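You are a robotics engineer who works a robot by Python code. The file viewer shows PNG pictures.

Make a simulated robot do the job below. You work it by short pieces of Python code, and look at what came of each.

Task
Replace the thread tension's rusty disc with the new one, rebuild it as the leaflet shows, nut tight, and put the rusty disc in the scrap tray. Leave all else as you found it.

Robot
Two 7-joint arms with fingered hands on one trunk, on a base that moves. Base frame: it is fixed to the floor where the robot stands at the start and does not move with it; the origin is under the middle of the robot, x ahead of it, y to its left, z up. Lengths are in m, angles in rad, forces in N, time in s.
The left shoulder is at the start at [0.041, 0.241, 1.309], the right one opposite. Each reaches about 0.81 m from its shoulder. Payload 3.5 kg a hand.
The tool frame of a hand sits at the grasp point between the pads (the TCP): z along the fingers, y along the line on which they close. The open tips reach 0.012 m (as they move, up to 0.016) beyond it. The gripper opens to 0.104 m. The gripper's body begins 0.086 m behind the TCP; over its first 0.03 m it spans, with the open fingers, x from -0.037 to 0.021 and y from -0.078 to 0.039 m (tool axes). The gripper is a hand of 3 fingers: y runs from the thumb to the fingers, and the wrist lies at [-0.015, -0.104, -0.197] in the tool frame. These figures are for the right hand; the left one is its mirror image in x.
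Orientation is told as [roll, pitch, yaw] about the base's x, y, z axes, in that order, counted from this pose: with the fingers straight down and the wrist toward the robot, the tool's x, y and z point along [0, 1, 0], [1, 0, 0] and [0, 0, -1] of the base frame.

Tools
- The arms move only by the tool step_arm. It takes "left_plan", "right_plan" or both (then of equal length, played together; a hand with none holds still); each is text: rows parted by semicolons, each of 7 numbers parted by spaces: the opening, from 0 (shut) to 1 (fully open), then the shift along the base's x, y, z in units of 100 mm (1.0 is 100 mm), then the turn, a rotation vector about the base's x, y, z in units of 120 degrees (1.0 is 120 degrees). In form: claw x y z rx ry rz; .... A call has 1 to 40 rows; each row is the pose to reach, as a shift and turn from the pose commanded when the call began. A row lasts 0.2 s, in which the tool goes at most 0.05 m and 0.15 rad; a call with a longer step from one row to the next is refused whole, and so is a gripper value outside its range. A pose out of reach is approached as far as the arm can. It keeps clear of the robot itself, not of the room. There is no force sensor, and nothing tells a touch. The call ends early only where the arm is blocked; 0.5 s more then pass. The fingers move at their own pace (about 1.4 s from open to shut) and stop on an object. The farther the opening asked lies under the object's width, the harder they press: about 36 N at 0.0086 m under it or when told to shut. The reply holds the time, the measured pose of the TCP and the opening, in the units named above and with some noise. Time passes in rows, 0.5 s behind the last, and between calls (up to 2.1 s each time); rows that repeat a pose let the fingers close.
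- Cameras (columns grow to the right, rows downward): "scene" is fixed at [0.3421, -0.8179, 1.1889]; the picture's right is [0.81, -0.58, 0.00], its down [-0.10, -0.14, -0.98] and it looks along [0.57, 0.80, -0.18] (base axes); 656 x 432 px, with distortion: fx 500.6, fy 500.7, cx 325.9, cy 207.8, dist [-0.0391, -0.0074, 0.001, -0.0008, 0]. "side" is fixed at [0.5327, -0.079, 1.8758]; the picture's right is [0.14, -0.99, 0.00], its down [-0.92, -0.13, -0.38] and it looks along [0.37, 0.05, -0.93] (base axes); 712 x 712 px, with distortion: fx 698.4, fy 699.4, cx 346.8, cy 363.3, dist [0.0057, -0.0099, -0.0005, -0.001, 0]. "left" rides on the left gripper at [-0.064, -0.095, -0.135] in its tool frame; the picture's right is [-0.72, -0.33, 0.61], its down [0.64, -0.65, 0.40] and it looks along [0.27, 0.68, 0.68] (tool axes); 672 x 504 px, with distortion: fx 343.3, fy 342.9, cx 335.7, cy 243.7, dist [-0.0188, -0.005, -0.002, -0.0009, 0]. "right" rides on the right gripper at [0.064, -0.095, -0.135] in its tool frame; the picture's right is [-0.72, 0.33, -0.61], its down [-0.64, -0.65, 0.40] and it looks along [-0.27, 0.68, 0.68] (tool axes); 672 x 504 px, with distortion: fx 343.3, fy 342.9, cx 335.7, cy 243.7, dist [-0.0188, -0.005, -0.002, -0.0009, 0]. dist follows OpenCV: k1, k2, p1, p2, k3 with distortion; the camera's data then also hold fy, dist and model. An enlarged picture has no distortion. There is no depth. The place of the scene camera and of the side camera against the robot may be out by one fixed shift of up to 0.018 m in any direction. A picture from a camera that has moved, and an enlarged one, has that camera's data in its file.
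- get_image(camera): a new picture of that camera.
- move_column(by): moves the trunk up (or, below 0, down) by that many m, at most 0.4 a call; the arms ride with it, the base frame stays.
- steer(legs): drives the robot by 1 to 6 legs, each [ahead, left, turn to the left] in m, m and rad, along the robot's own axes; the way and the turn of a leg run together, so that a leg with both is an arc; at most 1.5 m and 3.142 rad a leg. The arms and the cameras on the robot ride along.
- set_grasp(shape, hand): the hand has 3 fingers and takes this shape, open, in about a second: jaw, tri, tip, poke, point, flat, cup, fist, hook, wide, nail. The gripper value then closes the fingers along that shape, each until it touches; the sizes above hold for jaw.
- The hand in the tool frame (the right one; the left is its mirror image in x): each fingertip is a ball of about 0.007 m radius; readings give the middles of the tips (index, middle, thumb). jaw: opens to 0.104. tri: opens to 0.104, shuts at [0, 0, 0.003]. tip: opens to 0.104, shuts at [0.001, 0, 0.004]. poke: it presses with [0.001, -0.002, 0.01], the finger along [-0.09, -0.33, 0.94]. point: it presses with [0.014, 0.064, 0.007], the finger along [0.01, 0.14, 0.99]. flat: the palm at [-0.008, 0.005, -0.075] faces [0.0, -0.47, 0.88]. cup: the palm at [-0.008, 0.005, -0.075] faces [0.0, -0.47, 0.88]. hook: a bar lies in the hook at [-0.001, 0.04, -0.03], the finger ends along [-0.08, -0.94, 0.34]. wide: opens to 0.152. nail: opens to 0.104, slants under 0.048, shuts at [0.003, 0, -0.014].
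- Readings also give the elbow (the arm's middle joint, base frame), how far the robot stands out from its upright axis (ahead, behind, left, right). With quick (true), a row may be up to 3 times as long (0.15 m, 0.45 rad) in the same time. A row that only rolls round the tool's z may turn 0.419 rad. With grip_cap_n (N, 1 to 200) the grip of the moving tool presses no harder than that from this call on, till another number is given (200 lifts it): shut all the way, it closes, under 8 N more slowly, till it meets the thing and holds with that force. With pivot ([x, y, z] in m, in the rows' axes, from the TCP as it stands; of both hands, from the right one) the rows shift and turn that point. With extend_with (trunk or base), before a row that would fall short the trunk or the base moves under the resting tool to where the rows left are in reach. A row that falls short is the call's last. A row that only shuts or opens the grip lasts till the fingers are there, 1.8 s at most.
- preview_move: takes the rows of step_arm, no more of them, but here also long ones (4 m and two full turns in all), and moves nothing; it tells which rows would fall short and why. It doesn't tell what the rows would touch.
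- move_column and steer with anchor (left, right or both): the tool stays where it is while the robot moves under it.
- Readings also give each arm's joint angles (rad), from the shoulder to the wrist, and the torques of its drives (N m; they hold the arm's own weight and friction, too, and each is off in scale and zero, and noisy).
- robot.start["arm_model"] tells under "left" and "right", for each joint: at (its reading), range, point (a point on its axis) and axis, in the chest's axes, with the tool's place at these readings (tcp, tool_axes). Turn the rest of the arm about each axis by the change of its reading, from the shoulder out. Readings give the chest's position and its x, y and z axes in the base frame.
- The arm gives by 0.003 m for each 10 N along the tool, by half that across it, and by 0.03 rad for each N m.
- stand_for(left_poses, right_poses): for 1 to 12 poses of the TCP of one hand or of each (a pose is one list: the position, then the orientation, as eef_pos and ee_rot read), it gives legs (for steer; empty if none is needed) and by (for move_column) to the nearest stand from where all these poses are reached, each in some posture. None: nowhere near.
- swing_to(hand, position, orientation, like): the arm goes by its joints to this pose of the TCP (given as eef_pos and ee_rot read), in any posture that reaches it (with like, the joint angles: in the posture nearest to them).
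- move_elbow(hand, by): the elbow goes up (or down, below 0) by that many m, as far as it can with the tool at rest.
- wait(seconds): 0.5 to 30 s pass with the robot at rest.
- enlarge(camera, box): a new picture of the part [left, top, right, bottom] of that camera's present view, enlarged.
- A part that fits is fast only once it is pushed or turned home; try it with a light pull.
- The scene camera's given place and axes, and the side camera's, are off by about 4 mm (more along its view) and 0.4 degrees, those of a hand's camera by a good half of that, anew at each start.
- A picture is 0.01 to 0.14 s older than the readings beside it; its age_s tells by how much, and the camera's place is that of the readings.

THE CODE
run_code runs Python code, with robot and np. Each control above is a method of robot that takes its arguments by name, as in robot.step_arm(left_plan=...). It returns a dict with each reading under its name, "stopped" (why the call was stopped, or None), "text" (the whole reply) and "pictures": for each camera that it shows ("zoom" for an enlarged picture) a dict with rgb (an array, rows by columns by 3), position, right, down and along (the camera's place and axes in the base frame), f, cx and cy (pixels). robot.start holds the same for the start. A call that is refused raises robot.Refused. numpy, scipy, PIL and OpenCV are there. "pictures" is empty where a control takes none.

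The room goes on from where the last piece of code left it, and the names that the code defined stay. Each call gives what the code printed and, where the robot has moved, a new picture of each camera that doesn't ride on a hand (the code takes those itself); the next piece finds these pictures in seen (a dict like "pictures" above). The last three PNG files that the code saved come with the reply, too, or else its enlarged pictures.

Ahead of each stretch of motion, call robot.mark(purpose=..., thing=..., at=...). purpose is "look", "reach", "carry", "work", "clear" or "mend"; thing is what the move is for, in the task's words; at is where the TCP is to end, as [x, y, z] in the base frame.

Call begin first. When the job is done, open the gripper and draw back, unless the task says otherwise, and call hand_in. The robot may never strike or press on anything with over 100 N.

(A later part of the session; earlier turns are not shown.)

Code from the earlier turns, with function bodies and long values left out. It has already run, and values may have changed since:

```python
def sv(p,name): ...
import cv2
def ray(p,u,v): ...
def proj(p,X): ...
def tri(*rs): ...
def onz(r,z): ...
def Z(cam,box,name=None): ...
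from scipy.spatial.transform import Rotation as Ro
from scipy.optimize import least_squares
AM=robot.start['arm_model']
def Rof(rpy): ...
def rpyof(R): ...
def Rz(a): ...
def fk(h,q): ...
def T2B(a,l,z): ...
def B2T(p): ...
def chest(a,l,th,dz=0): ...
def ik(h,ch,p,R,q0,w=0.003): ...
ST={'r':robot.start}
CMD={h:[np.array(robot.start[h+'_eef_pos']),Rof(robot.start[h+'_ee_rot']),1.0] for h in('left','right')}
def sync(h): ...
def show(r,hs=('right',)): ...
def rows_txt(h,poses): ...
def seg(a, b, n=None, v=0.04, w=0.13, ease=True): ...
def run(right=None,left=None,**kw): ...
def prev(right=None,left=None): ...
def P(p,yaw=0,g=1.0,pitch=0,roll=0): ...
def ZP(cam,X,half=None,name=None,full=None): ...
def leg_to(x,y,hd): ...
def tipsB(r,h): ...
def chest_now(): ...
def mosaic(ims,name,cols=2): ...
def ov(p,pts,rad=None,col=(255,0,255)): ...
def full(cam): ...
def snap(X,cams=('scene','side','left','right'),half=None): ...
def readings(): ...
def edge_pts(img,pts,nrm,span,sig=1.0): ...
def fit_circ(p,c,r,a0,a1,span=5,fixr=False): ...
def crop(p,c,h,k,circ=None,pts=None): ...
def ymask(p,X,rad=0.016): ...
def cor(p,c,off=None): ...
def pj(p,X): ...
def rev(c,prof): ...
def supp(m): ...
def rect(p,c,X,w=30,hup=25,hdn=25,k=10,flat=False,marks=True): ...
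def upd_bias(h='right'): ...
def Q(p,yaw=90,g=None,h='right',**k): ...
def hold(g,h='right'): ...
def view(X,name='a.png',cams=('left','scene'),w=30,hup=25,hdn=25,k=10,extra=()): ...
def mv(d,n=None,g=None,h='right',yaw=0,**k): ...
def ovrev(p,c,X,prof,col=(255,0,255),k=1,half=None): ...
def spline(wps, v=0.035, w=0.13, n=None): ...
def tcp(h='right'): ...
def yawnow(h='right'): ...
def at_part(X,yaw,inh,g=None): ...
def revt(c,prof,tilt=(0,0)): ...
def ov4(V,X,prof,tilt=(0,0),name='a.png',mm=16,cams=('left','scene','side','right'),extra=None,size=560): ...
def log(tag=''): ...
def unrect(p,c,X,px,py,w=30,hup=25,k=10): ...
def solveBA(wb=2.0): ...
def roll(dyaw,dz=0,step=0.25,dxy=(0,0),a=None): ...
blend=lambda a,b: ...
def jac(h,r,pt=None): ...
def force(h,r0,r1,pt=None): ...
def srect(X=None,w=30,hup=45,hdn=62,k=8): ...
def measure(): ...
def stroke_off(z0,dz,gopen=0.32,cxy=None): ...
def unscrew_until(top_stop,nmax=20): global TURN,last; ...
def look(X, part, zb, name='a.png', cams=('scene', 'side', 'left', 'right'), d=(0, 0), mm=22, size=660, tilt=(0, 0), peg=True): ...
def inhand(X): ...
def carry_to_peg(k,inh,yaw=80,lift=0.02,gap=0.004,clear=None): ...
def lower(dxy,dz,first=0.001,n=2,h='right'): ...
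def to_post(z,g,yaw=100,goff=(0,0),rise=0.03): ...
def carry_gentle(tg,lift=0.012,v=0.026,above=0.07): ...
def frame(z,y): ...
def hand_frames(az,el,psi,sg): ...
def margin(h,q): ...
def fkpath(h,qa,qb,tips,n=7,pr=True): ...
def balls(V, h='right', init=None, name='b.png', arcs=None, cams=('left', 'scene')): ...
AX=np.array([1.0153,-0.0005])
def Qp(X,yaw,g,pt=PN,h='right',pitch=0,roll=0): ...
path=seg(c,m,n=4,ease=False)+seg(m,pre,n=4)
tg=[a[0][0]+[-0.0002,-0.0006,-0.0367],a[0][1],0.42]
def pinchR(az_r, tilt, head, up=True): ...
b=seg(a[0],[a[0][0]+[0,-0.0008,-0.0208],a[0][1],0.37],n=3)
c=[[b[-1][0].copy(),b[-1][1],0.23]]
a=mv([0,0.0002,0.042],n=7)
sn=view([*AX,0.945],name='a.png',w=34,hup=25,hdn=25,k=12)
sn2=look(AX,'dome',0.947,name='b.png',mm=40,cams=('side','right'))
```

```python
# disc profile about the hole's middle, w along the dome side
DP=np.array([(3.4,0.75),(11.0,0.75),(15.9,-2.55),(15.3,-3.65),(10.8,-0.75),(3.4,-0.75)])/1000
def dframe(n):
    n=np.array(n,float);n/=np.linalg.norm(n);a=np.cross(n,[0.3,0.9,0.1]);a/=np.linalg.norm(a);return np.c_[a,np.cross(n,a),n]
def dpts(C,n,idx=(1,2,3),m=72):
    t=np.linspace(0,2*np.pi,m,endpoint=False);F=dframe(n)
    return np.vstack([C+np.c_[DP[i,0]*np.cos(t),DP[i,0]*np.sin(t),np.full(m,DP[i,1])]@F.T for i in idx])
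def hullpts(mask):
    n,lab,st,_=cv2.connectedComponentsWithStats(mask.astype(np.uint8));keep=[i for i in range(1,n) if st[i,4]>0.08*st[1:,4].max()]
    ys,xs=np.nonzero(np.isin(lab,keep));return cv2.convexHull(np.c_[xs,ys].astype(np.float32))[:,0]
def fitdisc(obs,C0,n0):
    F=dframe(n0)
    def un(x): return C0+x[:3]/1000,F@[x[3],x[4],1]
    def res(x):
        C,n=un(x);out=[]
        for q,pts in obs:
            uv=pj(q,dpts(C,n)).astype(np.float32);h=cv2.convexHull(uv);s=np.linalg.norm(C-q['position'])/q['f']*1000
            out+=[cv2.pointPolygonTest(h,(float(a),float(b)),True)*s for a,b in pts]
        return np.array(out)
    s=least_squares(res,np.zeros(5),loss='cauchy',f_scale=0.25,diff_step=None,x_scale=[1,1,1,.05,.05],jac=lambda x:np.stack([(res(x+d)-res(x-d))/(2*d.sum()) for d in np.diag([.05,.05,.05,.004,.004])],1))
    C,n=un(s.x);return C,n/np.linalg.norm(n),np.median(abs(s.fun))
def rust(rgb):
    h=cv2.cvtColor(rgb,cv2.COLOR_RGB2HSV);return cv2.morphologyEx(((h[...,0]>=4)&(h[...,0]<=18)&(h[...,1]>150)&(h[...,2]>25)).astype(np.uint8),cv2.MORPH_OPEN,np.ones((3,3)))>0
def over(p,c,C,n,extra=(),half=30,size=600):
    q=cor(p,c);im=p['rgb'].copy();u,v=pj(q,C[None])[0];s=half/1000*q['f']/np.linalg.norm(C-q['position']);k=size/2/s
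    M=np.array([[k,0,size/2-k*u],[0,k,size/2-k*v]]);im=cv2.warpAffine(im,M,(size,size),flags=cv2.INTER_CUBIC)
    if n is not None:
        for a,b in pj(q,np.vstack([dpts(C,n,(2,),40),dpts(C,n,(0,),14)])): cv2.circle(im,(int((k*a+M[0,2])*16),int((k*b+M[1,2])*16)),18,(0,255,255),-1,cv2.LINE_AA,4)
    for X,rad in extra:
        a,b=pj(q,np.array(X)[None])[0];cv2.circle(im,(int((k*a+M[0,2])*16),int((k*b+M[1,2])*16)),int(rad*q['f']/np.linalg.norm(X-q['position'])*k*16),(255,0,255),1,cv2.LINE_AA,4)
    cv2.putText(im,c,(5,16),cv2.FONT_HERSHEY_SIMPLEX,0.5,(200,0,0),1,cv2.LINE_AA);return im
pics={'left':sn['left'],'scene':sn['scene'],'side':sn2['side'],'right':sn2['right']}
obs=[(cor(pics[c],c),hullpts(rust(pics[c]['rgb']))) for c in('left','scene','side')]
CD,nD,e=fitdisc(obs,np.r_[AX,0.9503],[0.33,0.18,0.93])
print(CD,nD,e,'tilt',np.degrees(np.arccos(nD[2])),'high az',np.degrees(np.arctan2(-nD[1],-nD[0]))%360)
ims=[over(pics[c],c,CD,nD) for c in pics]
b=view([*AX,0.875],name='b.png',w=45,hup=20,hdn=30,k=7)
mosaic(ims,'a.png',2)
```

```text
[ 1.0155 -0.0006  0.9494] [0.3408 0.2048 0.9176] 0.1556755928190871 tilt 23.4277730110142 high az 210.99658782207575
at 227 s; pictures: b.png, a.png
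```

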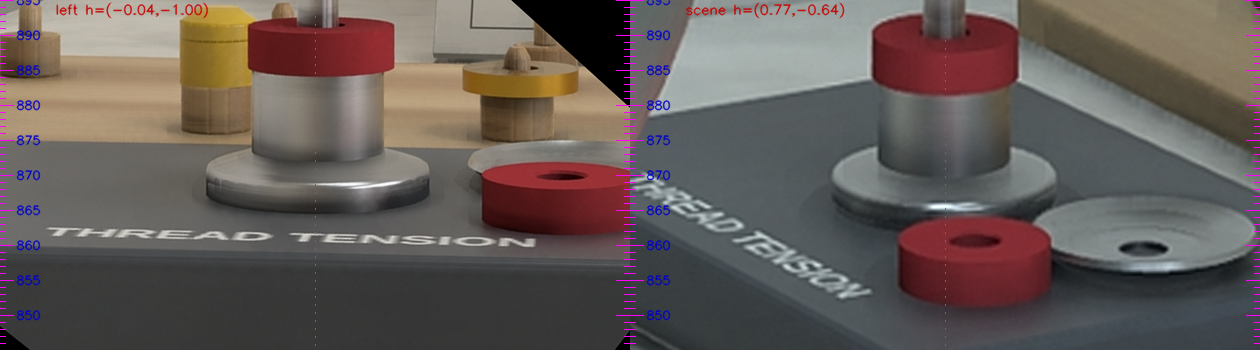

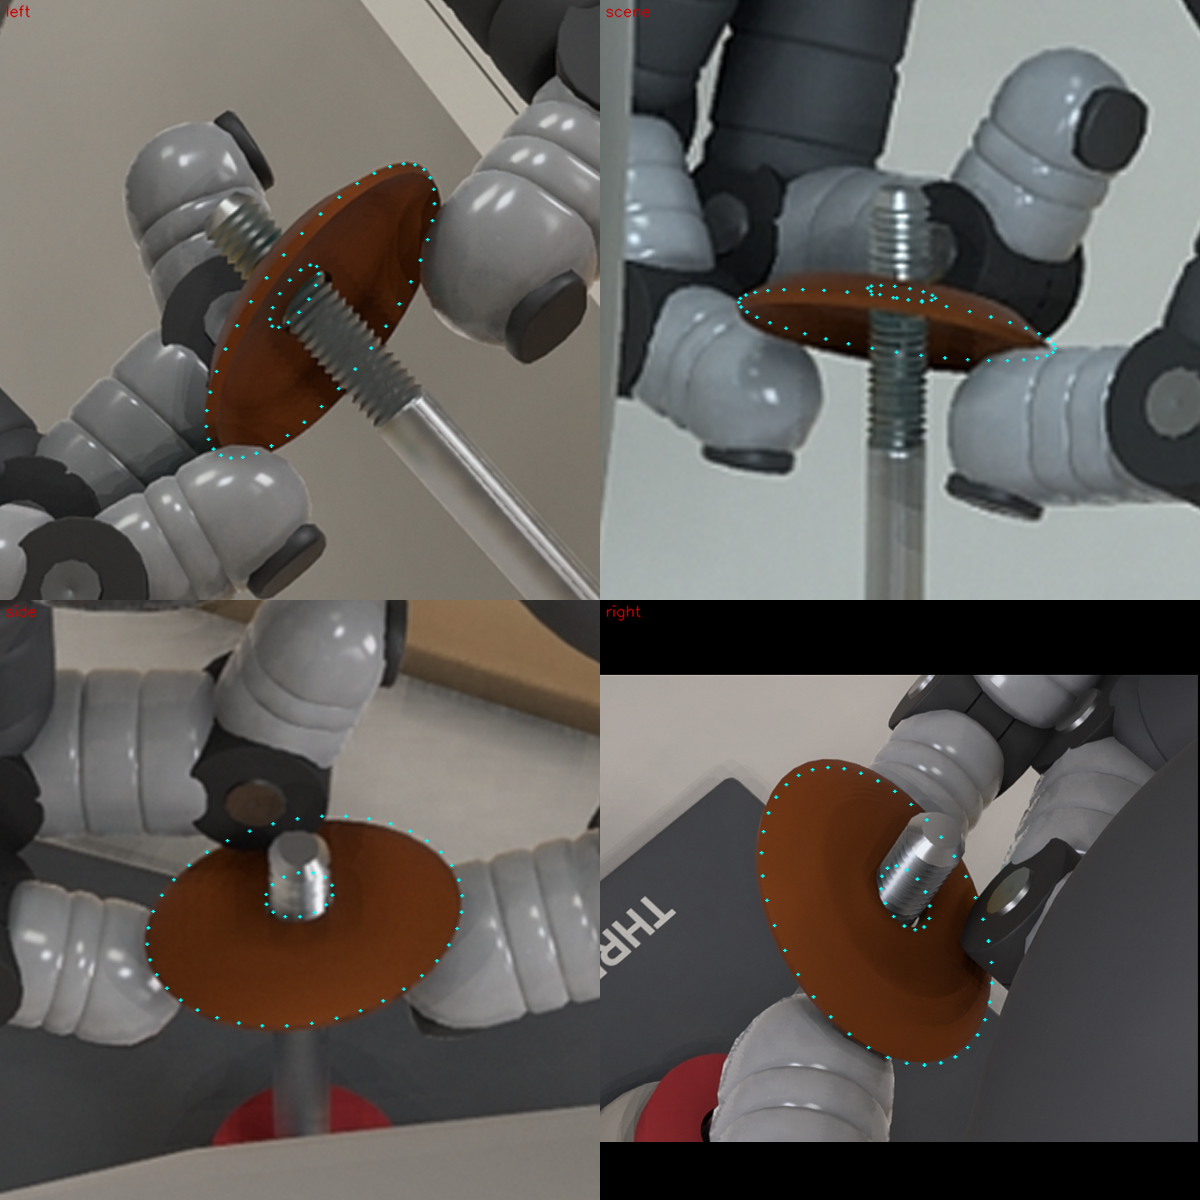

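```python
PT={'left':np.array([-0.001,0,0.004]),'right':np.array([0.001,0,0.004])}
def conegrip(C,n,az,head,s=2.8,h='left',g=0.13,dtilt=0):
    # face pinch on the cone: index inside the hollow, thumb on the dome side
    rh=np.array([np.cos(np.radians(az)),np.sin(np.radians(az)),0]);rd=rh-n*(rh@n);rd/=np.linalg.norm(rd)
    a=np.radians(34);X=C+rd*(10.8+s*np.cos(a)+0.65*np.sin(a))/1000+n*(-0.75-s*np.sin(a)+0.65*np.cos(a))/1000
    a=np.radians(34+dtilt);nc=np.cos(a)*n+np.sin(a)*rd
    hd=np.array([np.cos(np.radians(head)),np.sin(np.radians(head)),0]);z=hd-np.array([0,0,1.])*(hd@nc)/nc[2]
    R=frame(z,-nc);return [X-R@PT[h],R,g],X,nc
CD=np.array([1.0155,-0.0006,0.9497])
G,XP,nc=conegrip(CD,nD,200,5,dtilt=3)
print(G[0],G[1].round(3),XP,nc.round(3),np.degrees(rpyof(G[1])))
PRE=[G[0]-G[1][:,2]*0.085+[0,0,0.03],G[1],1.0]
qL0=np.array(ST['r']['left_joint angles']);ch=chest_now()
tipsL=[np.array(t) for t in([-0.006,0.06,0.004],[0,-0.06,0.002])]
for q0 in([-0.3,0.05,-0.6,1.95,-0.9,-0.5,-2.2],[-0.3,0.05,-0.6,1.95,2.2,0.5,0.95]):
    qp,e,pts=ik('left',ch,PRE[0],PRE[1],np.array(q0));print(qp.round(2),e,pts.round(3))
    fkpath('left',qL0,qp,tipsL)
    qg,e,pts=ik('left',ch,G[0],G[1],qp);print(qg.round(2),e,pts.round(3))
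print('right cam T',B2T(sn2['right']['position']))
```

```text
[ 0.9993 -0.0061  0.9523] [[ 0.083  0.255  0.963]
 [-0.996  0.008  0.084]
 [ 0.014 -0.967  0.255]] [ 1.0031 -0.0048  0.9533] [-0.255 -0.008  0.967] [176.8592  75.2134   1.7519]
[-0.4   0.08 -0.69  2.02 -0.97 -0.59 -2.32] 1.555341985097061e-05 [[0.524 0.19  1.309]
 [0.421 0.138 1.029]
 [0.697 0.094 1.012]]
0.0 elb [0.336 0.156 1.074] wr [0.589 0.211 0.968] cam [0.656 0.144 0.933] tips [0.848 0.241 0.955] [0.766 0.231 0.867]
0.17 elb [0.349 0.152 1.064] wr [0.61  0.192 0.97 ] cam [0.661 0.143 0.898] tips [0.866 0.205 0.924] [0.773 0.242 0.857]
0.33 elb [0.363 0.149 1.056] wr [0.63  0.173 0.975] cam [0.665 0.159 0.881] tips [0.879 0.181 0.898] [0.787 0.254 0.871]
0.5 elb [0.377 0.146 1.048] wr [0.649 0.153 0.981] cam [0.673 0.181 0.887] tips [0.889 0.17  0.88 ] [0.808 0.256 0.904]
0.67 elb [0.392 0.143 1.04 ] wr [0.667 0.133 0.99 ] cam [0.689 0.2   0.917] tips [0.898 0.168 0.875] [0.835 0.241 0.946]
0.83 elb [0.406 0.141 1.034] wr [0.683 0.114 1.   ] cam [0.71  0.204 0.964] tips [0.908 0.172 0.882] [0.864 0.209 0.988]
1.0 elb [0.421 0.138 1.029] wr [0.697 0.094 1.012] cam [0.735 0.187 1.017] tips [0.919 0.179 0.904] [0.889 0.165 1.019]
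[-0.14  0.01 -0.67  1.81 -0.81 -0.62 -2.37] 2.4561298983482504e-05 [[0.524 0.19  1.309]
 [0.499 0.158 1.009]
 [0.776 0.117 1.003]]
[-0.4   0.08 -0.7   2.02  2.17  0.59  0.83] 1.9272158198251395e-05 [[0.524 0.19  1.309]
 [0.422 0.14  1.028]
 [0.697 0.094 1.012]]
0.0 elb [0.336 0.156 1.074] wr [0.589 0.211 0.968] cam [0.656 0.144 0.933] tips [0.848 0.241 0.955] [0.766 0.231 0.867]
0.17 elb [0.349 0.153 1.064] wr [0.61  0.192 0.97 ] cam [0.684 0.125 0.986] tips [0.865 0.242 0.992] [0.804 0.182 0.907]
0.33 elb [0.363 0.15  1.055] wr [0.63  0.173 0.975] cam [0.7   0.13  1.034] tips [0.875 0.254 1.011] [0.833 0.155 0.958]
0.5 elb [0.377 0.147 1.047] wr [0.649 0.153 0.981] cam [0.709 0.151 1.063] tips [0.883 0.265 1.006] [0.853 0.149 1.004]
0.67 elb [0.392 0.144 1.04 ] wr [0.667 0.134 0.99 ] cam [0.716 0.176 1.068] tips [0.893 0.262 0.98 ] [0.866 0.158 1.032]
0.83 elb [0.407 0.142 1.034] wr [0.683 0.114 1.   ] cam [0.724 0.192 1.049] tips [0.906 0.235 0.941] [0.877 0.168 1.037]
1.0 elb [0.422 0.14  1.028] wr [0.697 0.094 1.012] cam [0.735 0.187 1.017] tips [0.919 0.179 0.904] [0.889 0.165 1.019]
[-0.14  0.01 -0.68  1.81  2.33  0.62  0.78] 2.4520014275208578e-05 [[0.524 0.19  1.309]
 [0.499 0.159 1.009]
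 [0.776 0.117 1.003]]
right cam T [1.0128 0.1059 1.0754]
at 227 s; pictures: none, as the robot has not moved
```

```python
robot.mark(purpose="reach",thing="rusty disc",at=G[0].round(4).tolist())
r=robot.set_grasp(shape='tip',hand='left');ST['r']=r;print(r['stopped'],r['left_fingertips'])
r=robot.swing_to(hand='left',position=PRE[0].tolist(),orientation=rpyof(PRE[1]).tolist(),like=qp.tolist());ST['r']=r
CMD['left']=[PRE[0].copy(),PRE[1].copy(),1.0];show(r,('left',));assert not r['stopped']
assert np.linalg.norm(tcp('left')-PRE[0])<0.005
tg=[G[0]-G[1][:,2]*0.016,G[1],0.13]
path=spline([CMD['left'],[G[0]-G[1][:,2]*0.05+[0,0,0.004],G[1],0.3],tg],n=7)
for i,x in enumerate(path): x[2]=0.13
r=run(left=path);show(r,('left','right'))
def lookL(X,C=None,n=None,name='a.png',cams=('left','scene','side','right'),half=36,balls=True,h='left'):
    r=ST['r'];Rh=Rof(r[h+'_ee_rot']);t=[np.array(r[h+'_eef_pos'])+Rh@np.array(v) for v in r[h+'_fingertips']]
    sn={c:ZP(c,X,full=full(c) if c in('left','right') else None,half={'right':75,'left':66}.get(c)) for c in cams}
    ex=[(t[0],0.0065),(t[2],0.0073)] if balls else []
    mosaic([over(sn[c],c,X if C is None else C,n,ex,half,660) for c in cams],name,2);sn['r']=r;sn['t']=t;return sn
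sn=lookL(XP,CD,nD)
```

```text
None [[-0.0002, 0.0552, 0.0036], [0.009, -0.0029, -0.0463], [0.0003, -0.0599, 0.002]]
Traceback (most recent call last):
  File "code103", line 4, in <module>
    r=robot.swing_to(hand='left',position=PRE[0].tolist(),orientation=rpyof(PRE[1]).tolist(),like=qp.tolist());ST['r']=r
Refused: it found no way there; nothing moved
at 228 s; pictures: scene, side
```

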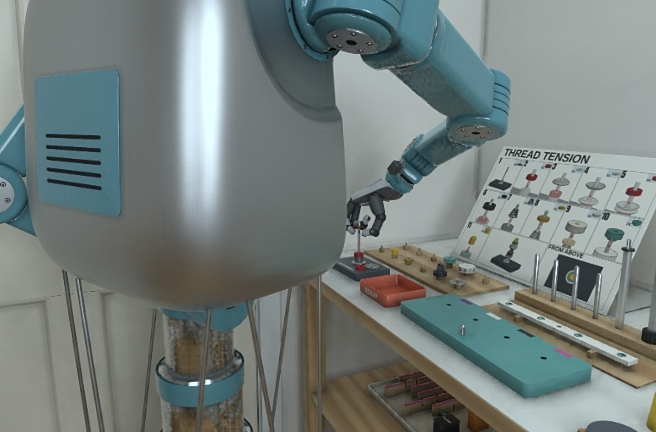

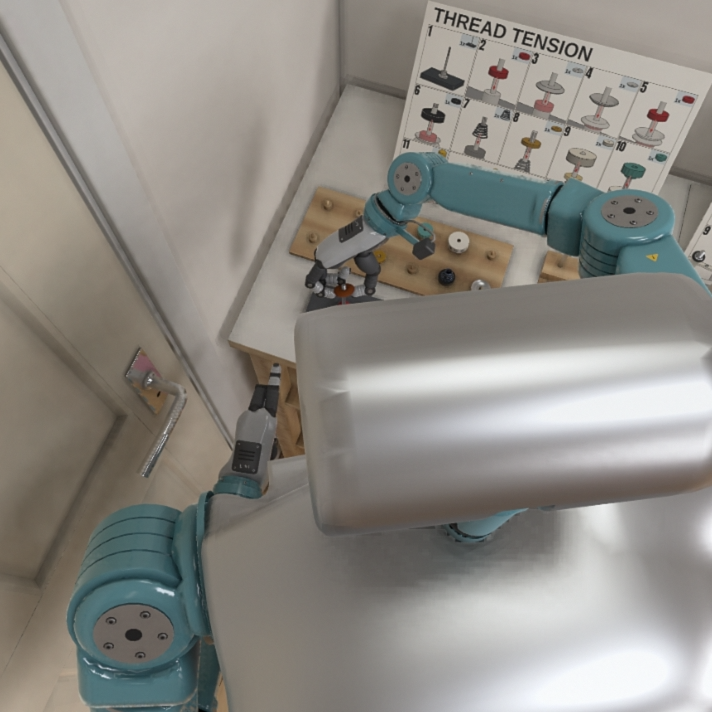

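```python
CMD['left'][2]=1.0
for head in (5,-5,-15):
    G,XP,nc=conegrip(CD,nD,200,head,dtilt=3)
    PRE=[G[0]-G[1][:,2]*0.07+[0,0,0.005],G[1],0.13]
    c=CMD['left']
    for sg in(1,-1):
        ax=c[1]@np.array([0,0.467,0.884]);Rm=Ro.from_rotvec(ax*sg*np.pi/2).as_matrix()@c[1]
        mid=[(c[0]+PRE[0])/2,Rm,0.5]
        path=seg(c,mid,n=12,ease=False)+seg(mid,PRE,n=13,ease=False)+seg(PRE,G,n=3)
        print(head,sg,prev(left=path)[:420].replace('\n',' | '))
```

```text
5 1 every row is in reach | left fingertips at the last pose, as now bent (base frame): [[1.017, -0.004, 0.9], [0.955, -0.019, 0.944], [0.986, -0.006, 1.011]]
5 -1 left hand would fall short: row 18, 19, 20, 21, 22, 23, 24, 25 (row 18: the arm would meet the robot's body; short by 0.004 m and 0.087 rad; another posture of the arm reaches the last pose; with extend_with the robot looks for a place from which the rows are in reach) | left fingertips at the last pose, as now bent (base frame): [[1.017, -0.004, 0.9], [0.955, -0.019, 0.944], [0.986, -0.006, 1.011]]
-5 1 left hand would fall short: row 26, 27, 28 (row 26: the arm would meet the robot's body; short by 0.011 m and 0.0 rad; another posture of the arm reaches the last pose; with extend_with the robot looks for a place from which the rows are in reach) | left fingertips at the last pose, as now bent (base frame): [[1.017, -0.004, 0.9], [0.953, -0.011, 0.943], [0.986, -0.006, 1.011]]
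-5 -1 left hand would fall short: row 26, 27, 28 (row 26: the arm would meet the robot's body; short by 0.01 m and 0.0 rad; another posture of the arm reaches the last pose; with extend_with the robot looks for a place from which the rows are in reach) | left fingertips at the last pose, as now bent (base frame): [[1.017, -0.004, 0.9], [0.953, -0.011, 0.943], [0.986, -0.006, 1.011]]
-15 1 every row is in reach | left fingertips at the last pose, as now bent (base frame): [[1.017, -0.004, 0.9], [0.953, -0.002, 0.943], [0.986, -0.006, 1.011]]
-15 -1 every row is in reach | left fingertips at the last pose, as now bent (base frame): [[1.017, -0.004, 0.9], [0.953, -0.002, 0.943], [0.986, -0.006, 1.011]]
at 228 s; pictures: scene, side
```

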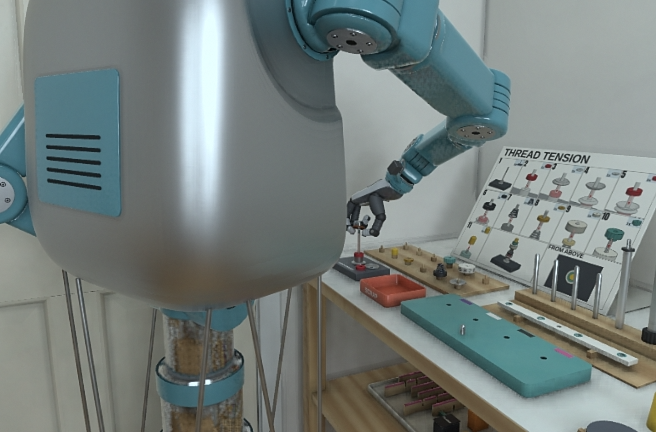

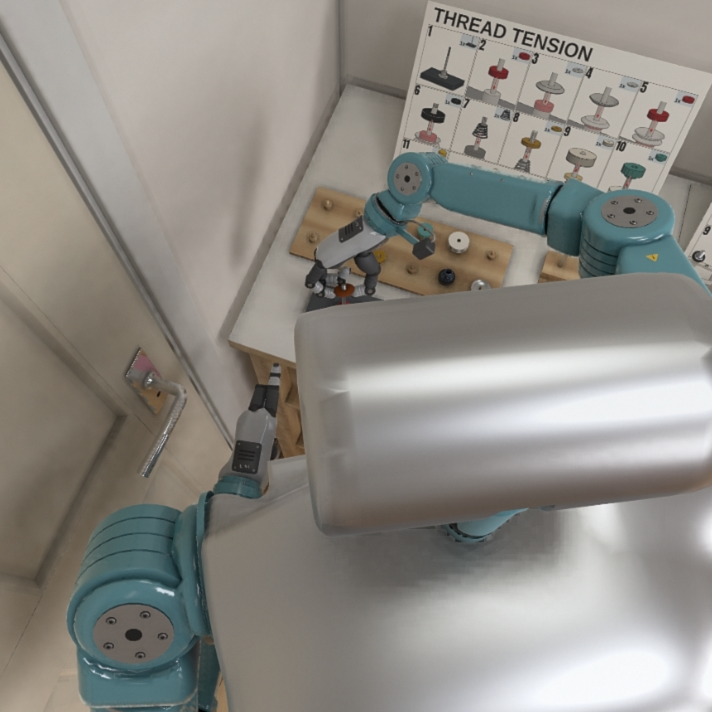

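```python
G,XP,nc=conegrip(CD,nD,197,-13,dtilt=3)
PRE=[G[0]-G[1][:,2]*0.07+[0,0,0.008],G[1],1.0]
qL0=np.array(ST['r']['left_joint angles']);ch=chest_now()
ok=False
for q0 in([-0.4,0.1,-0.6,2.0,2.4,0.5,0.7],[-0.4,0.1,-0.6,2.0,-0.7,-0.5,-2.4]):
    qp,e,pts=ik('left',ch,PRE[0],PRE[1],np.array(q0));print(qp.round(2),e,pts.round(3))
    o=fkpath('left',qL0,qp,tipsL)
    if o[:,0,1].max()>0.24 or o[:,3:,1].max()>0.32: continue
    try:
        robot.mark(purpose="reach",thing="rusty disc",at=G[0].round(4).tolist())
        r=robot.swing_to(hand='left',position=PRE[0].tolist(),orientation=rpyof(PRE[1]).tolist(),like=qp.tolist());ST['r']=r;ok=True;break
    except robot.Refused as ex: print('refused',ex)
def lookL(X,C=None,n=None,name='a.png',cams=('left','scene','side','right'),half=36,balls=True,h='left'):
    r=ST['r'];Rh=Rof(r[h+'_ee_rot']);t=[np.array(r[h+'_eef_pos'])+Rh@np.array(v) for v in r[h+'_fingertips']]
    sn={c:ZP(c,X,full=full(c) if c in('left','right') else None,half={'right':75,'left':75}.get(c)) for c in cams}
    ex=[(t[0],0.0065),(t[2],0.0073)] if balls else []
    mosaic([over(sn[c],c,X if C is None else C,n,ex,half,660) for c in cams],name,2);sn['r']=r;sn['t']=t;return sn
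if ok:
    CMD['left']=[PRE[0].copy(),PRE[1].copy(),1.0];show(r,('left',));assert not r['stopped']
    assert np.linalg.norm(tcp('left')-PRE[0])<0.005
    tg=[G[0]-G[1][:,2]*0.018,G[1],0.13]
    path=spline([CMD['left'],[G[0]-G[1][:,2]*0.05+[0,0,0.002],G[1],0.3],tg],n=6)
    for i,x in enumerate(path): x[2]=0.13
    r=run(left=path);show(r,('left','right'))
    sn=lookL(XP,CD,nD)
```

```text
[-0.21  0.41 -0.71  2.    2.63  0.42  0.65] 5.179254133005057e-05 [[0.524 0.19  1.309]
 [0.426 0.253 1.029]
 [0.694 0.182 0.989]]
0.0 elb [0.336 0.156 1.074] wr [0.589 0.211 0.968] cam [0.656 0.144 0.933] tips [0.848 0.241 0.955] [0.766 0.231 0.867]
0.17 elb [0.35  0.171 1.062] wr [0.612 0.206 0.971] cam [0.684 0.137 0.985] tips [0.869 0.249 0.987] [0.805 0.191 0.904]
0.33 elb [0.365 0.187 1.051] wr [0.633 0.201 0.974] cam [0.702 0.152 1.03 ] tips [0.885 0.263 1.   ] [0.834 0.167 0.949]
0.5 elb [0.38  0.203 1.043] wr [0.652 0.196 0.978] cam [0.715 0.184 1.056] tips [0.9   0.274 0.991] [0.854 0.163 0.989]
0.67 elb [0.395 0.22  1.036] wr [0.668 0.191 0.982] cam [0.728 0.22  1.058] tips [0.916 0.271 0.963] [0.87  0.173 1.014]
0.83 elb [0.411 0.236 1.032] wr [0.682 0.186 0.986] cam [0.744 0.249 1.037] tips [0.928 0.247 0.924] [0.885 0.186 1.018]
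1.0 elb [0.426 0.253 1.029] wr [0.694 0.182 0.989] cam [0.758 0.26  1.   ] tips [0.932 0.203 0.885] [0.898 0.193 1.   ]
[-0.2   0.41 -0.71  2.   -0.52 -0.43 -2.48] 4.883593621882894e-05 [[0.524 0.19  1.309]
 [0.427 0.254 1.029]
 [0.694 0.182 0.99 ]]
0.0 elb [0.336 0.156 1.074] wr [0.589 0.211 0.968] cam [0.656 0.144 0.933] tips [0.848 0.241 0.955] [0.766 0.231 0.867]
0.17 elb [0.35  0.172 1.061] wr [0.612 0.206 0.971] cam [0.665 0.156 0.9  ] tips [0.87  0.213 0.934] [0.781 0.253 0.864]
0.33 elb [0.365 0.188 1.051] wr [0.633 0.201 0.974] cam [0.673 0.186 0.882] tips [0.887 0.194 0.913] [0.802 0.273 0.882]
0.5 elb [0.38  0.204 1.043] wr [0.652 0.196 0.978] cam [0.687 0.222 0.887] tips [0.899 0.186 0.896] [0.828 0.28  0.915]
0.67 elb [0.395 0.22  1.036] wr [0.668 0.191 0.982] cam [0.707 0.254 0.913] tips [0.91  0.187 0.885] [0.856 0.268 0.954]
0.83 elb [0.411 0.237 1.032] wr [0.682 0.186 0.986] cam [0.732 0.268 0.955] tips [0.921 0.194 0.881] [0.881 0.237 0.986]
1.0 elb [0.427 0.254 1.029] wr [0.694 0.182 0.99 ] cam [0.758 0.26  1.   ] tips [0.932 0.203 0.885] [0.898 0.193 1.   ]
at 228 s; pictures: none, as the robot has not moved
```

```python
def ikl(h,p,R,q0,el,w=0.002):
    ch=chest_now();rg=np.array(AM[h]['range']);q0=np.clip(q0,rg[:,0]+.051,rg[:,1]-.051)
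    def f(q):
        x,Rx,pts=fk(h,q)
        return np.r_[ch[1]@x+ch[0]-p,0.2*Ro.from_matrix(ch[1]@Rx@R.T).as_rotvec(),w*(q-q0),0.1*(B2T(ch[1]@pts[3]+ch[0])[1]-el)]
    s=least_squares(f,q0,bounds=(rg[:,0]+.05,rg[:,1]-.05))
    return s.x,np.linalg.norm(s.fun[:6]),np.array([B2T(ch[1]@x+ch[0]) for x in fk(h,s.x)[2][[1,3,5]]])
ok=False
for q0 in([-0.4,0.1,-0.5,2.0,-0.1,-0.4,-2.8],[-0.4,0.1,-0.5,2.0,2.7,0.4,0.5]):
    qp,e,pts=ikl('left',PRE[0],PRE[1],np.array(q0),0.20);print(qp.round(2),e,pts.round(3))
    qg,e,pts=ikl('left',G[0],G[1],qp,0.22);print(' ',qg.round(2),e,pts.round(3))
    o=fkpath('left',qL0,qp,tipsL,n=5)
```

```text
[-0.31  0.27 -0.55  2.   -0.19 -0.36 -2.95] 0.00012492834633646337 [[0.524 0.19  1.309]
 [0.418 0.205 1.025]
 [0.694 0.182 0.99 ]]
  [-0.08  0.2  -0.64  1.87 -0.22 -0.47 -2.86] 1.4997637994398406e-05 [[0.524 0.19  1.309]
 [0.485 0.219 1.01 ]
 [0.762 0.181 1.   ]]
0.0 elb [0.336 0.156 1.074] wr [0.589 0.211 0.968] cam [0.656 0.144 0.933] tips [0.848 0.241 0.955] [0.766 0.231 0.867]
0.25 elb [0.355 0.167 1.058] wr [0.618 0.205 0.971] cam [0.665 0.175 0.886] tips [0.874 0.217 0.922] [0.782 0.275 0.871]
0.5 elb [0.375 0.179 1.045] wr [0.646 0.197 0.976] cam [0.679 0.229 0.886] tips [0.894 0.206 0.896] [0.816 0.295 0.918]
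0.75 elb [0.396 0.192 1.034] wr [0.671 0.19  0.982] cam [0.711 0.268 0.933] tips [0.912 0.205 0.883] [0.861 0.266 0.974]
1.0 elb [0.418 0.205 1.025] wr [0.694 0.182 0.99 ] cam [0.758 0.26  1.   ] tips [0.932 0.203 0.885] [0.898 0.193 1.   ]
[-0.28  0.31 -0.6   2.    2.81  0.37  0.37] 0.0007837640953966631 [[0.524 0.19  1.309]
 [0.42  0.221 1.026]
 [0.694 0.181 0.989]]
  [-0.04  0.26 -0.71  1.87  2.81  0.49  0.46] 0.0008494597398941723 [[0.524 0.19  1.309]
 [0.488 0.238 1.012]
 [0.762 0.18  0.999]]
0.0 elb [0.336 0.156 1.074] wr [0.589 0.211 0.968] cam [0.656 0.144 0.933] tips [0.848 0.241 0.955] [0.766 0.231 0.867]
0.25 elb [0.355 0.171 1.058] wr [0.62  0.204 0.971] cam [0.694 0.145 1.005] tips [0.872 0.265 0.988] [0.817 0.185 0.919]
0.5 elb [0.376 0.187 1.044] wr [0.648 0.197 0.976] cam [0.716 0.187 1.05 ] tips [0.892 0.286 0.976] [0.851 0.174 0.975]
0.75 elb [0.398 0.204 1.034] wr [0.672 0.189 0.982] cam [0.735 0.237 1.045] tips [0.914 0.271 0.93 ] [0.876 0.186 1.006]
1.0 elb [0.42  0.221 1.026] wr [0.694 0.181 0.989] cam [0.758 0.259 0.999] tips [0.932 0.203 0.885] [0.898 0.193 1.   ]
at 228 s; pictures: none, as the robot has not moved
```

```python
ok=False
for head,el in((-4,0.21),(-7,0.225),(-10,0.24)):
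    G,XP,nc=conegrip(CD,nD,199,head,dtilt=3)
    PRE=[G[0]-G[1][:,2]*0.06+[0,0,0.008],G[1],1.0]
    for q0 in([-0.3,0.2,-0.7,2.0,2.4,0.5,0.7],[-0.3,0.2,-0.7,2.0,-0.7,-0.5,-2.4]):
        qp,e,pts=ikl('left',PRE[0],PRE[1],np.array(q0),el);print(head,qp.round(2),round(e,5),pts[1:].round(3).tolist())
        o=fkpath('left',qL0,qp,tipsL,pr=False)
        if e>5e-4 or o[:,0,1].max()>0.26 or o[:,2:,1].max()>0.31: continue
        try:
            robot.mark(purpose="reach",thing="rusty disc",at=G[0].round(4).tolist())
            r=robot.swing_to(hand='left',position=PRE[0].tolist(),orientation=rpyof(PRE[1]).tolist(),like=qp.tolist());ST['r']=r;ok=True;break
        except robot.Refused as ex: print('refused',ex)
    if ok: break
if ok:
    CMD['left']=[PRE[0].copy(),PRE[1].copy(),1.0];show(r,('left','right'));assert not r['stopped']
    assert np.linalg.norm(tcp('left')-PRE[0])<0.005
    tg=[G[0]-G[1][:,2]*0.018,G[1],0.13]
    path=spline([CMD['left'],[G[0]-G[1][:,2]*0.045+[0,0,0.002],G[1],0.3],tg],n=6)
    for i,x in enumerate(path): x[2]=0.13
    t=prev(left=path);print(t[:400])
    if 'every row is in reach' in t:
        r=run(left=path);show(r,('left','right'))
    sn=lookL(XP,CD,nD)
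```

```text
-4 [-0.23  0.26 -0.73  1.97  2.4   0.55  0.79] 1e-05 [[0.439, 0.21, 1.019], [0.709, 0.14, 0.994]]
t 231.0 stopped None
left pos [0.9418, -0.0017, 0.945] cmd [ 0.9413 -0.0012  0.9447] rot [-3.096, 1.306, -0.016] w 0.0999 
  tips [[-0.0002, 0.0552, 0.0036], [0.0096, -0.0034, -0.0469], [0.0003, -0.0599, 0.002]] 
  q [-0.223, 0.262, -0.744, 1.974, 2.384, 0.562, 0.813] tq [1.51, -0.86, -0.86, 5.05, -0.25, -0.43, -0.12] elbowT [0.441 0.212 1.014]
right pos [1.0115, -0.0013, 0.9251] cmd [ 1.0122 -0.0009  0.9279] rot [0.346, 0.0, 1.739] w 0.02 
  tips [[0.0028, 0.0175, -0.0124], [-0.0086, -0.004, -0.0466], [0.0025, -0.0178, -0.0151]] 
  q [1.276, 0.222, -1.667, 1.023, 2.1, -0.949, -0.806] tq [15.26, 0.55, 4.43, 1.52, 0.59, 0.29, 0.05] elbowT [ 1.024 -0.119  1.2  ]
every row is in reach
left fingertips at the last pose, as now bent (base frame): [[1.0, -0.003, 0.896], [0.935, -0.01, 0.938], [0.968, -0.004, 1.006]]
t 232.7 stopped None
left pos [0.9811, -0.0032, 0.9481] cmd [ 0.9817 -0.0041  0.9476] rot [-3.091, 1.307, -0.013] w 0.0173 
  tips [[-0.0013, 0.0084, 0.0027], [0.0079, -0.003, -0.0473], [-0.0003, -0.0145, 0.0023]] 
  q [-0.091, 0.218, -0.763, 1.89, 2.47, 0.597, 0.778] tq [3.81, -1.27, -0.36, 4.44, -0.25, -0.44, -0.17] elbowT [0.48  0.218 1.007]
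right pos [1.0117, -0.0014, 0.9253] cmd [ 1.0122 -0.0009  0.9279] rot [0.346, 0.0, 1.739] w 0.02 
  tips [[0.0028, 0.0175, -0.0124], [-0.0086, -0.004, -0.0466], [0.0025, -0.0178, -0.0151]] 
  q [1.276, 0.222, -1.667, 1.023, 2.1, -0.949, -0.806] tq [14.57, -0.11, 4.65, 1.33, 0.61, 0.26, -0.02] elbowT [ 1.028 -0.119  1.2  ]
at 233 s; pictures: scene, side, a.png
```

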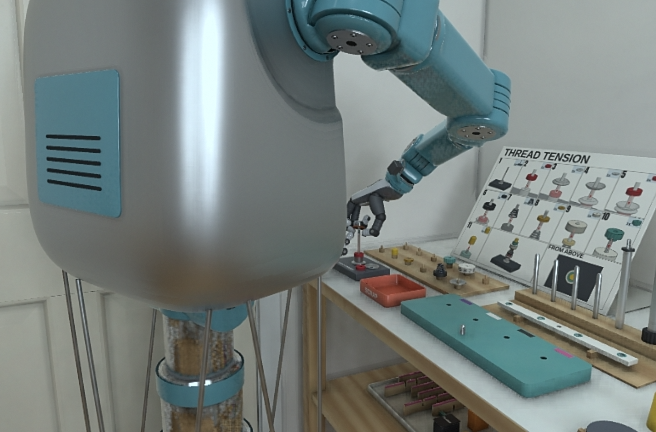

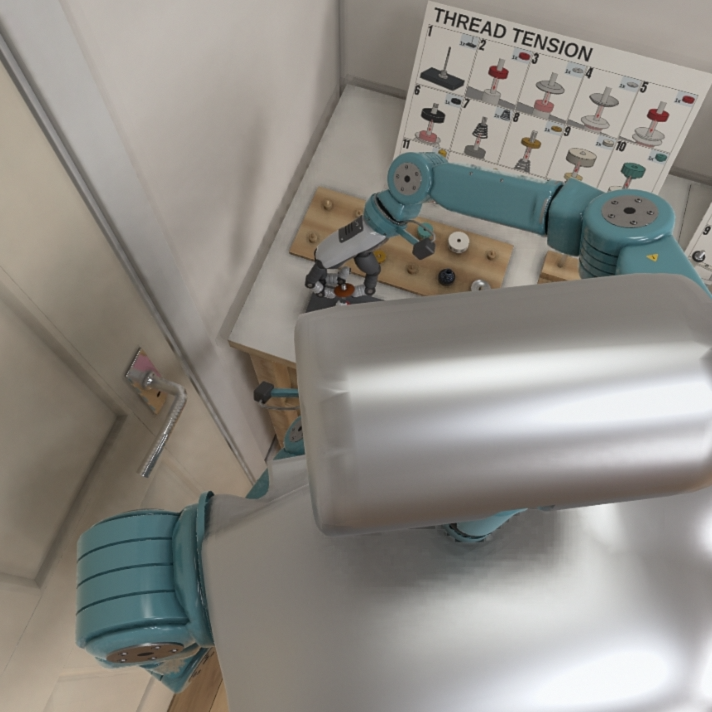

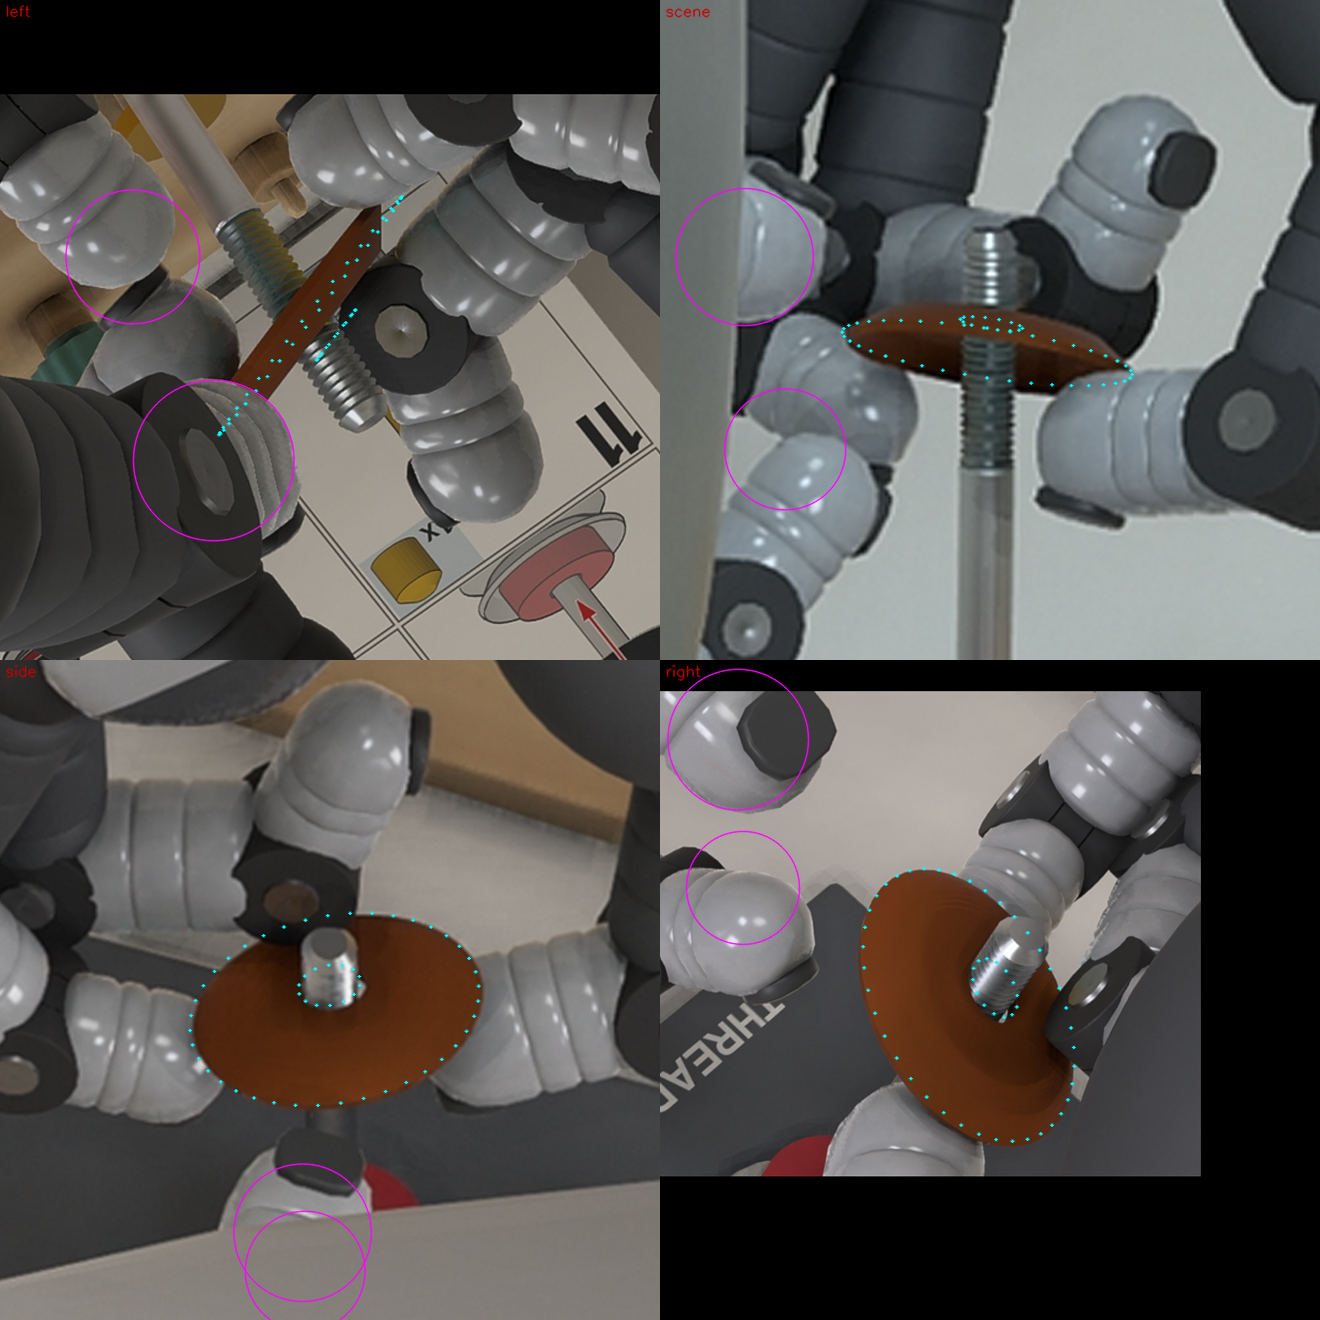

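```python
def unover(sn,c,C,px,py,half=36,size=660):
    q=cor(sn[c],c);u,v=pj(q,C[None])[0];s=half/1000*q['f']/np.linalg.norm(C-q['position']);k=size/2/s
    a,b=(px%size-size/2)/k+u,(py%size-size/2)/k+v
    d=q['along']+q['right']*(a-q['cx'])/q['f']+q['down']*(b-q['cy'])/q['f'];return q['position'],d/np.linalg.norm(d)
def tri_over(sn,C,obs,**k):
    A=np.zeros((3,3));b=np.zeros(3);L=[]
    for c,(px,py) in obs.items():
        o,d=unover(sn,c,C,px,py,**k);M=np.eye(3)-np.outer(d,d);A+=M;b+=M@o;L.append((o,M))
    X=np.linalg.solve(A,b);return X,np.round([np.linalg.norm(M@(X-o))*1000 for o,M in L],1)
Ti,e1=tri_over(sn,CD,{'scene':(815,494),'right':(755,932),'left':(112,226)})
Tt,e2=tri_over(sn,CD,{'scene':(759,254),'right':(750,742),'side':(297,1215),'left':(222,472)})
RL=Rof(ST['r']['left_ee_rot'])
for T,e in((Ti,e1),(Tt,e2)): print(T.round(4),e,'tool',(RL.T@(T-tcp('left'))*1000).round(1))
mid=(Ti+Tt)/2;print('to go (tool)',(G[1].T@(XP-mid)*1000).round(1),'base',((XP-mid)*1000).round(1),'dist',np.linalg.norm(Ti-Tt))
print('axis',((Tt-Ti)/np.linalg.norm(Tt-Ti)).round(3),nc.round(3))
mosaic([over(sn[c],c,CD,nD,[(Ti,.0065),(Tt,.0073)],36,660) for c in('left','scene','side','right')],'a.png',2)
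```

```text
[ 0.9893 -0.0032  0.9357] [0.2 0.6 0.5] tool [-0.3 14.1  4.7]
[ 0.981  -0.003   0.9633] [0.6 0.2 0.8 0.6] tool [ -0.4 -14.7   3.9]
to go (tool) [ 0.2  0.9 18.2] base [17.8 -1.5  3.8] dist 0.02887043560795682
axis [-0.287  0.007  0.958] [-0.259  0.003  0.966]
at 233 s; pictures: a.png
```

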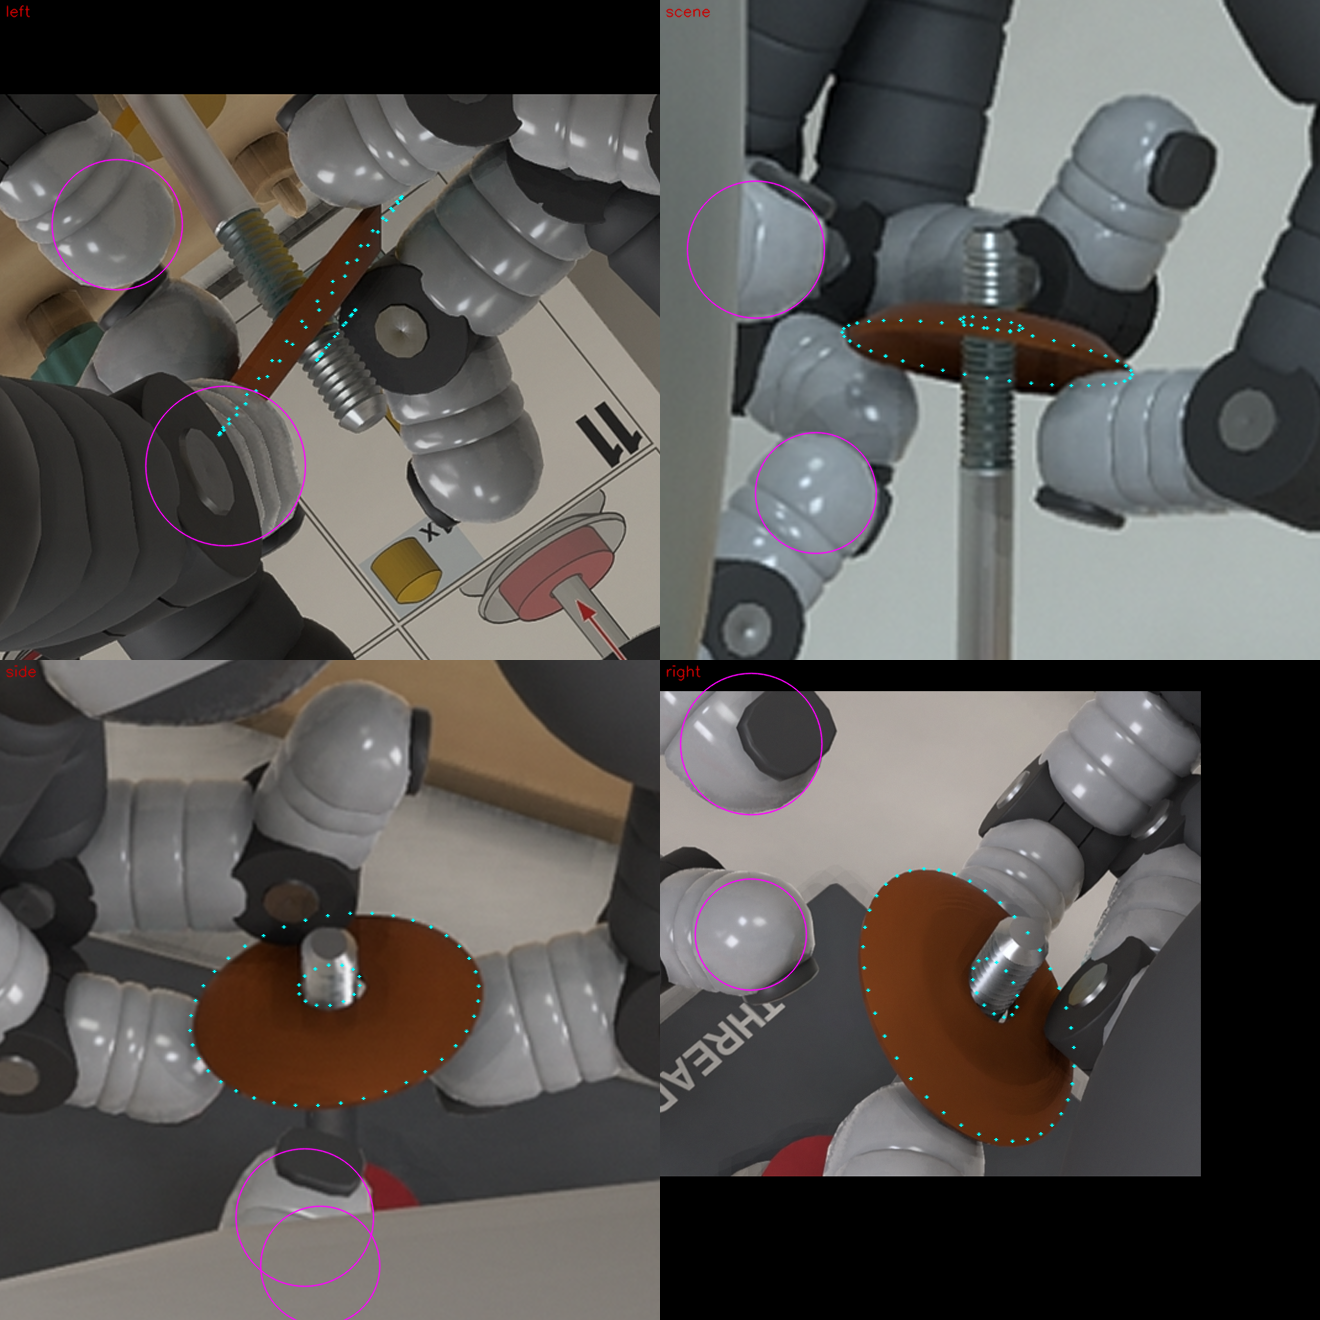

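```python
d=(XP-mid)-G[1][:,2]*0.0007+G[1][:,1]*0.0004
a=mv(d,n=4,h='left')
for x in a: x[2]=0.085
r=run(left=a);show(r,('left',))
sn=lookL(XP,CD,nD,balls=False,half=28)
print(((tcp('left')+Rof(r['left_ee_rot'])@[-0.0004,-0.0003,0.0043])-XP)*1000)
```

```text
t 234.1 stopped None
left pos [0.9981, -0.0053, 0.9516] cmd [ 0.999  -0.0055  0.9508] rot [-3.089, 1.307, -0.013] w 0.0091 
  tips [[-0.0013, 0.0084, 0.0027], [0.0084, -0.0033, -0.047], [0.0001, -0.0128, 0.0025]] 
  q [-0.01, 0.227, -0.81, 1.857, 2.484, 0.639, 0.822] tq [4.69, -1.46, 0.5, 4.93, -0.36, -0.41, -0.11] elbowT [0.499 0.231 1.008]
[-0.8054 -0.6161 -0.2781]
at 234 s; pictures: scene, side, a.png
```

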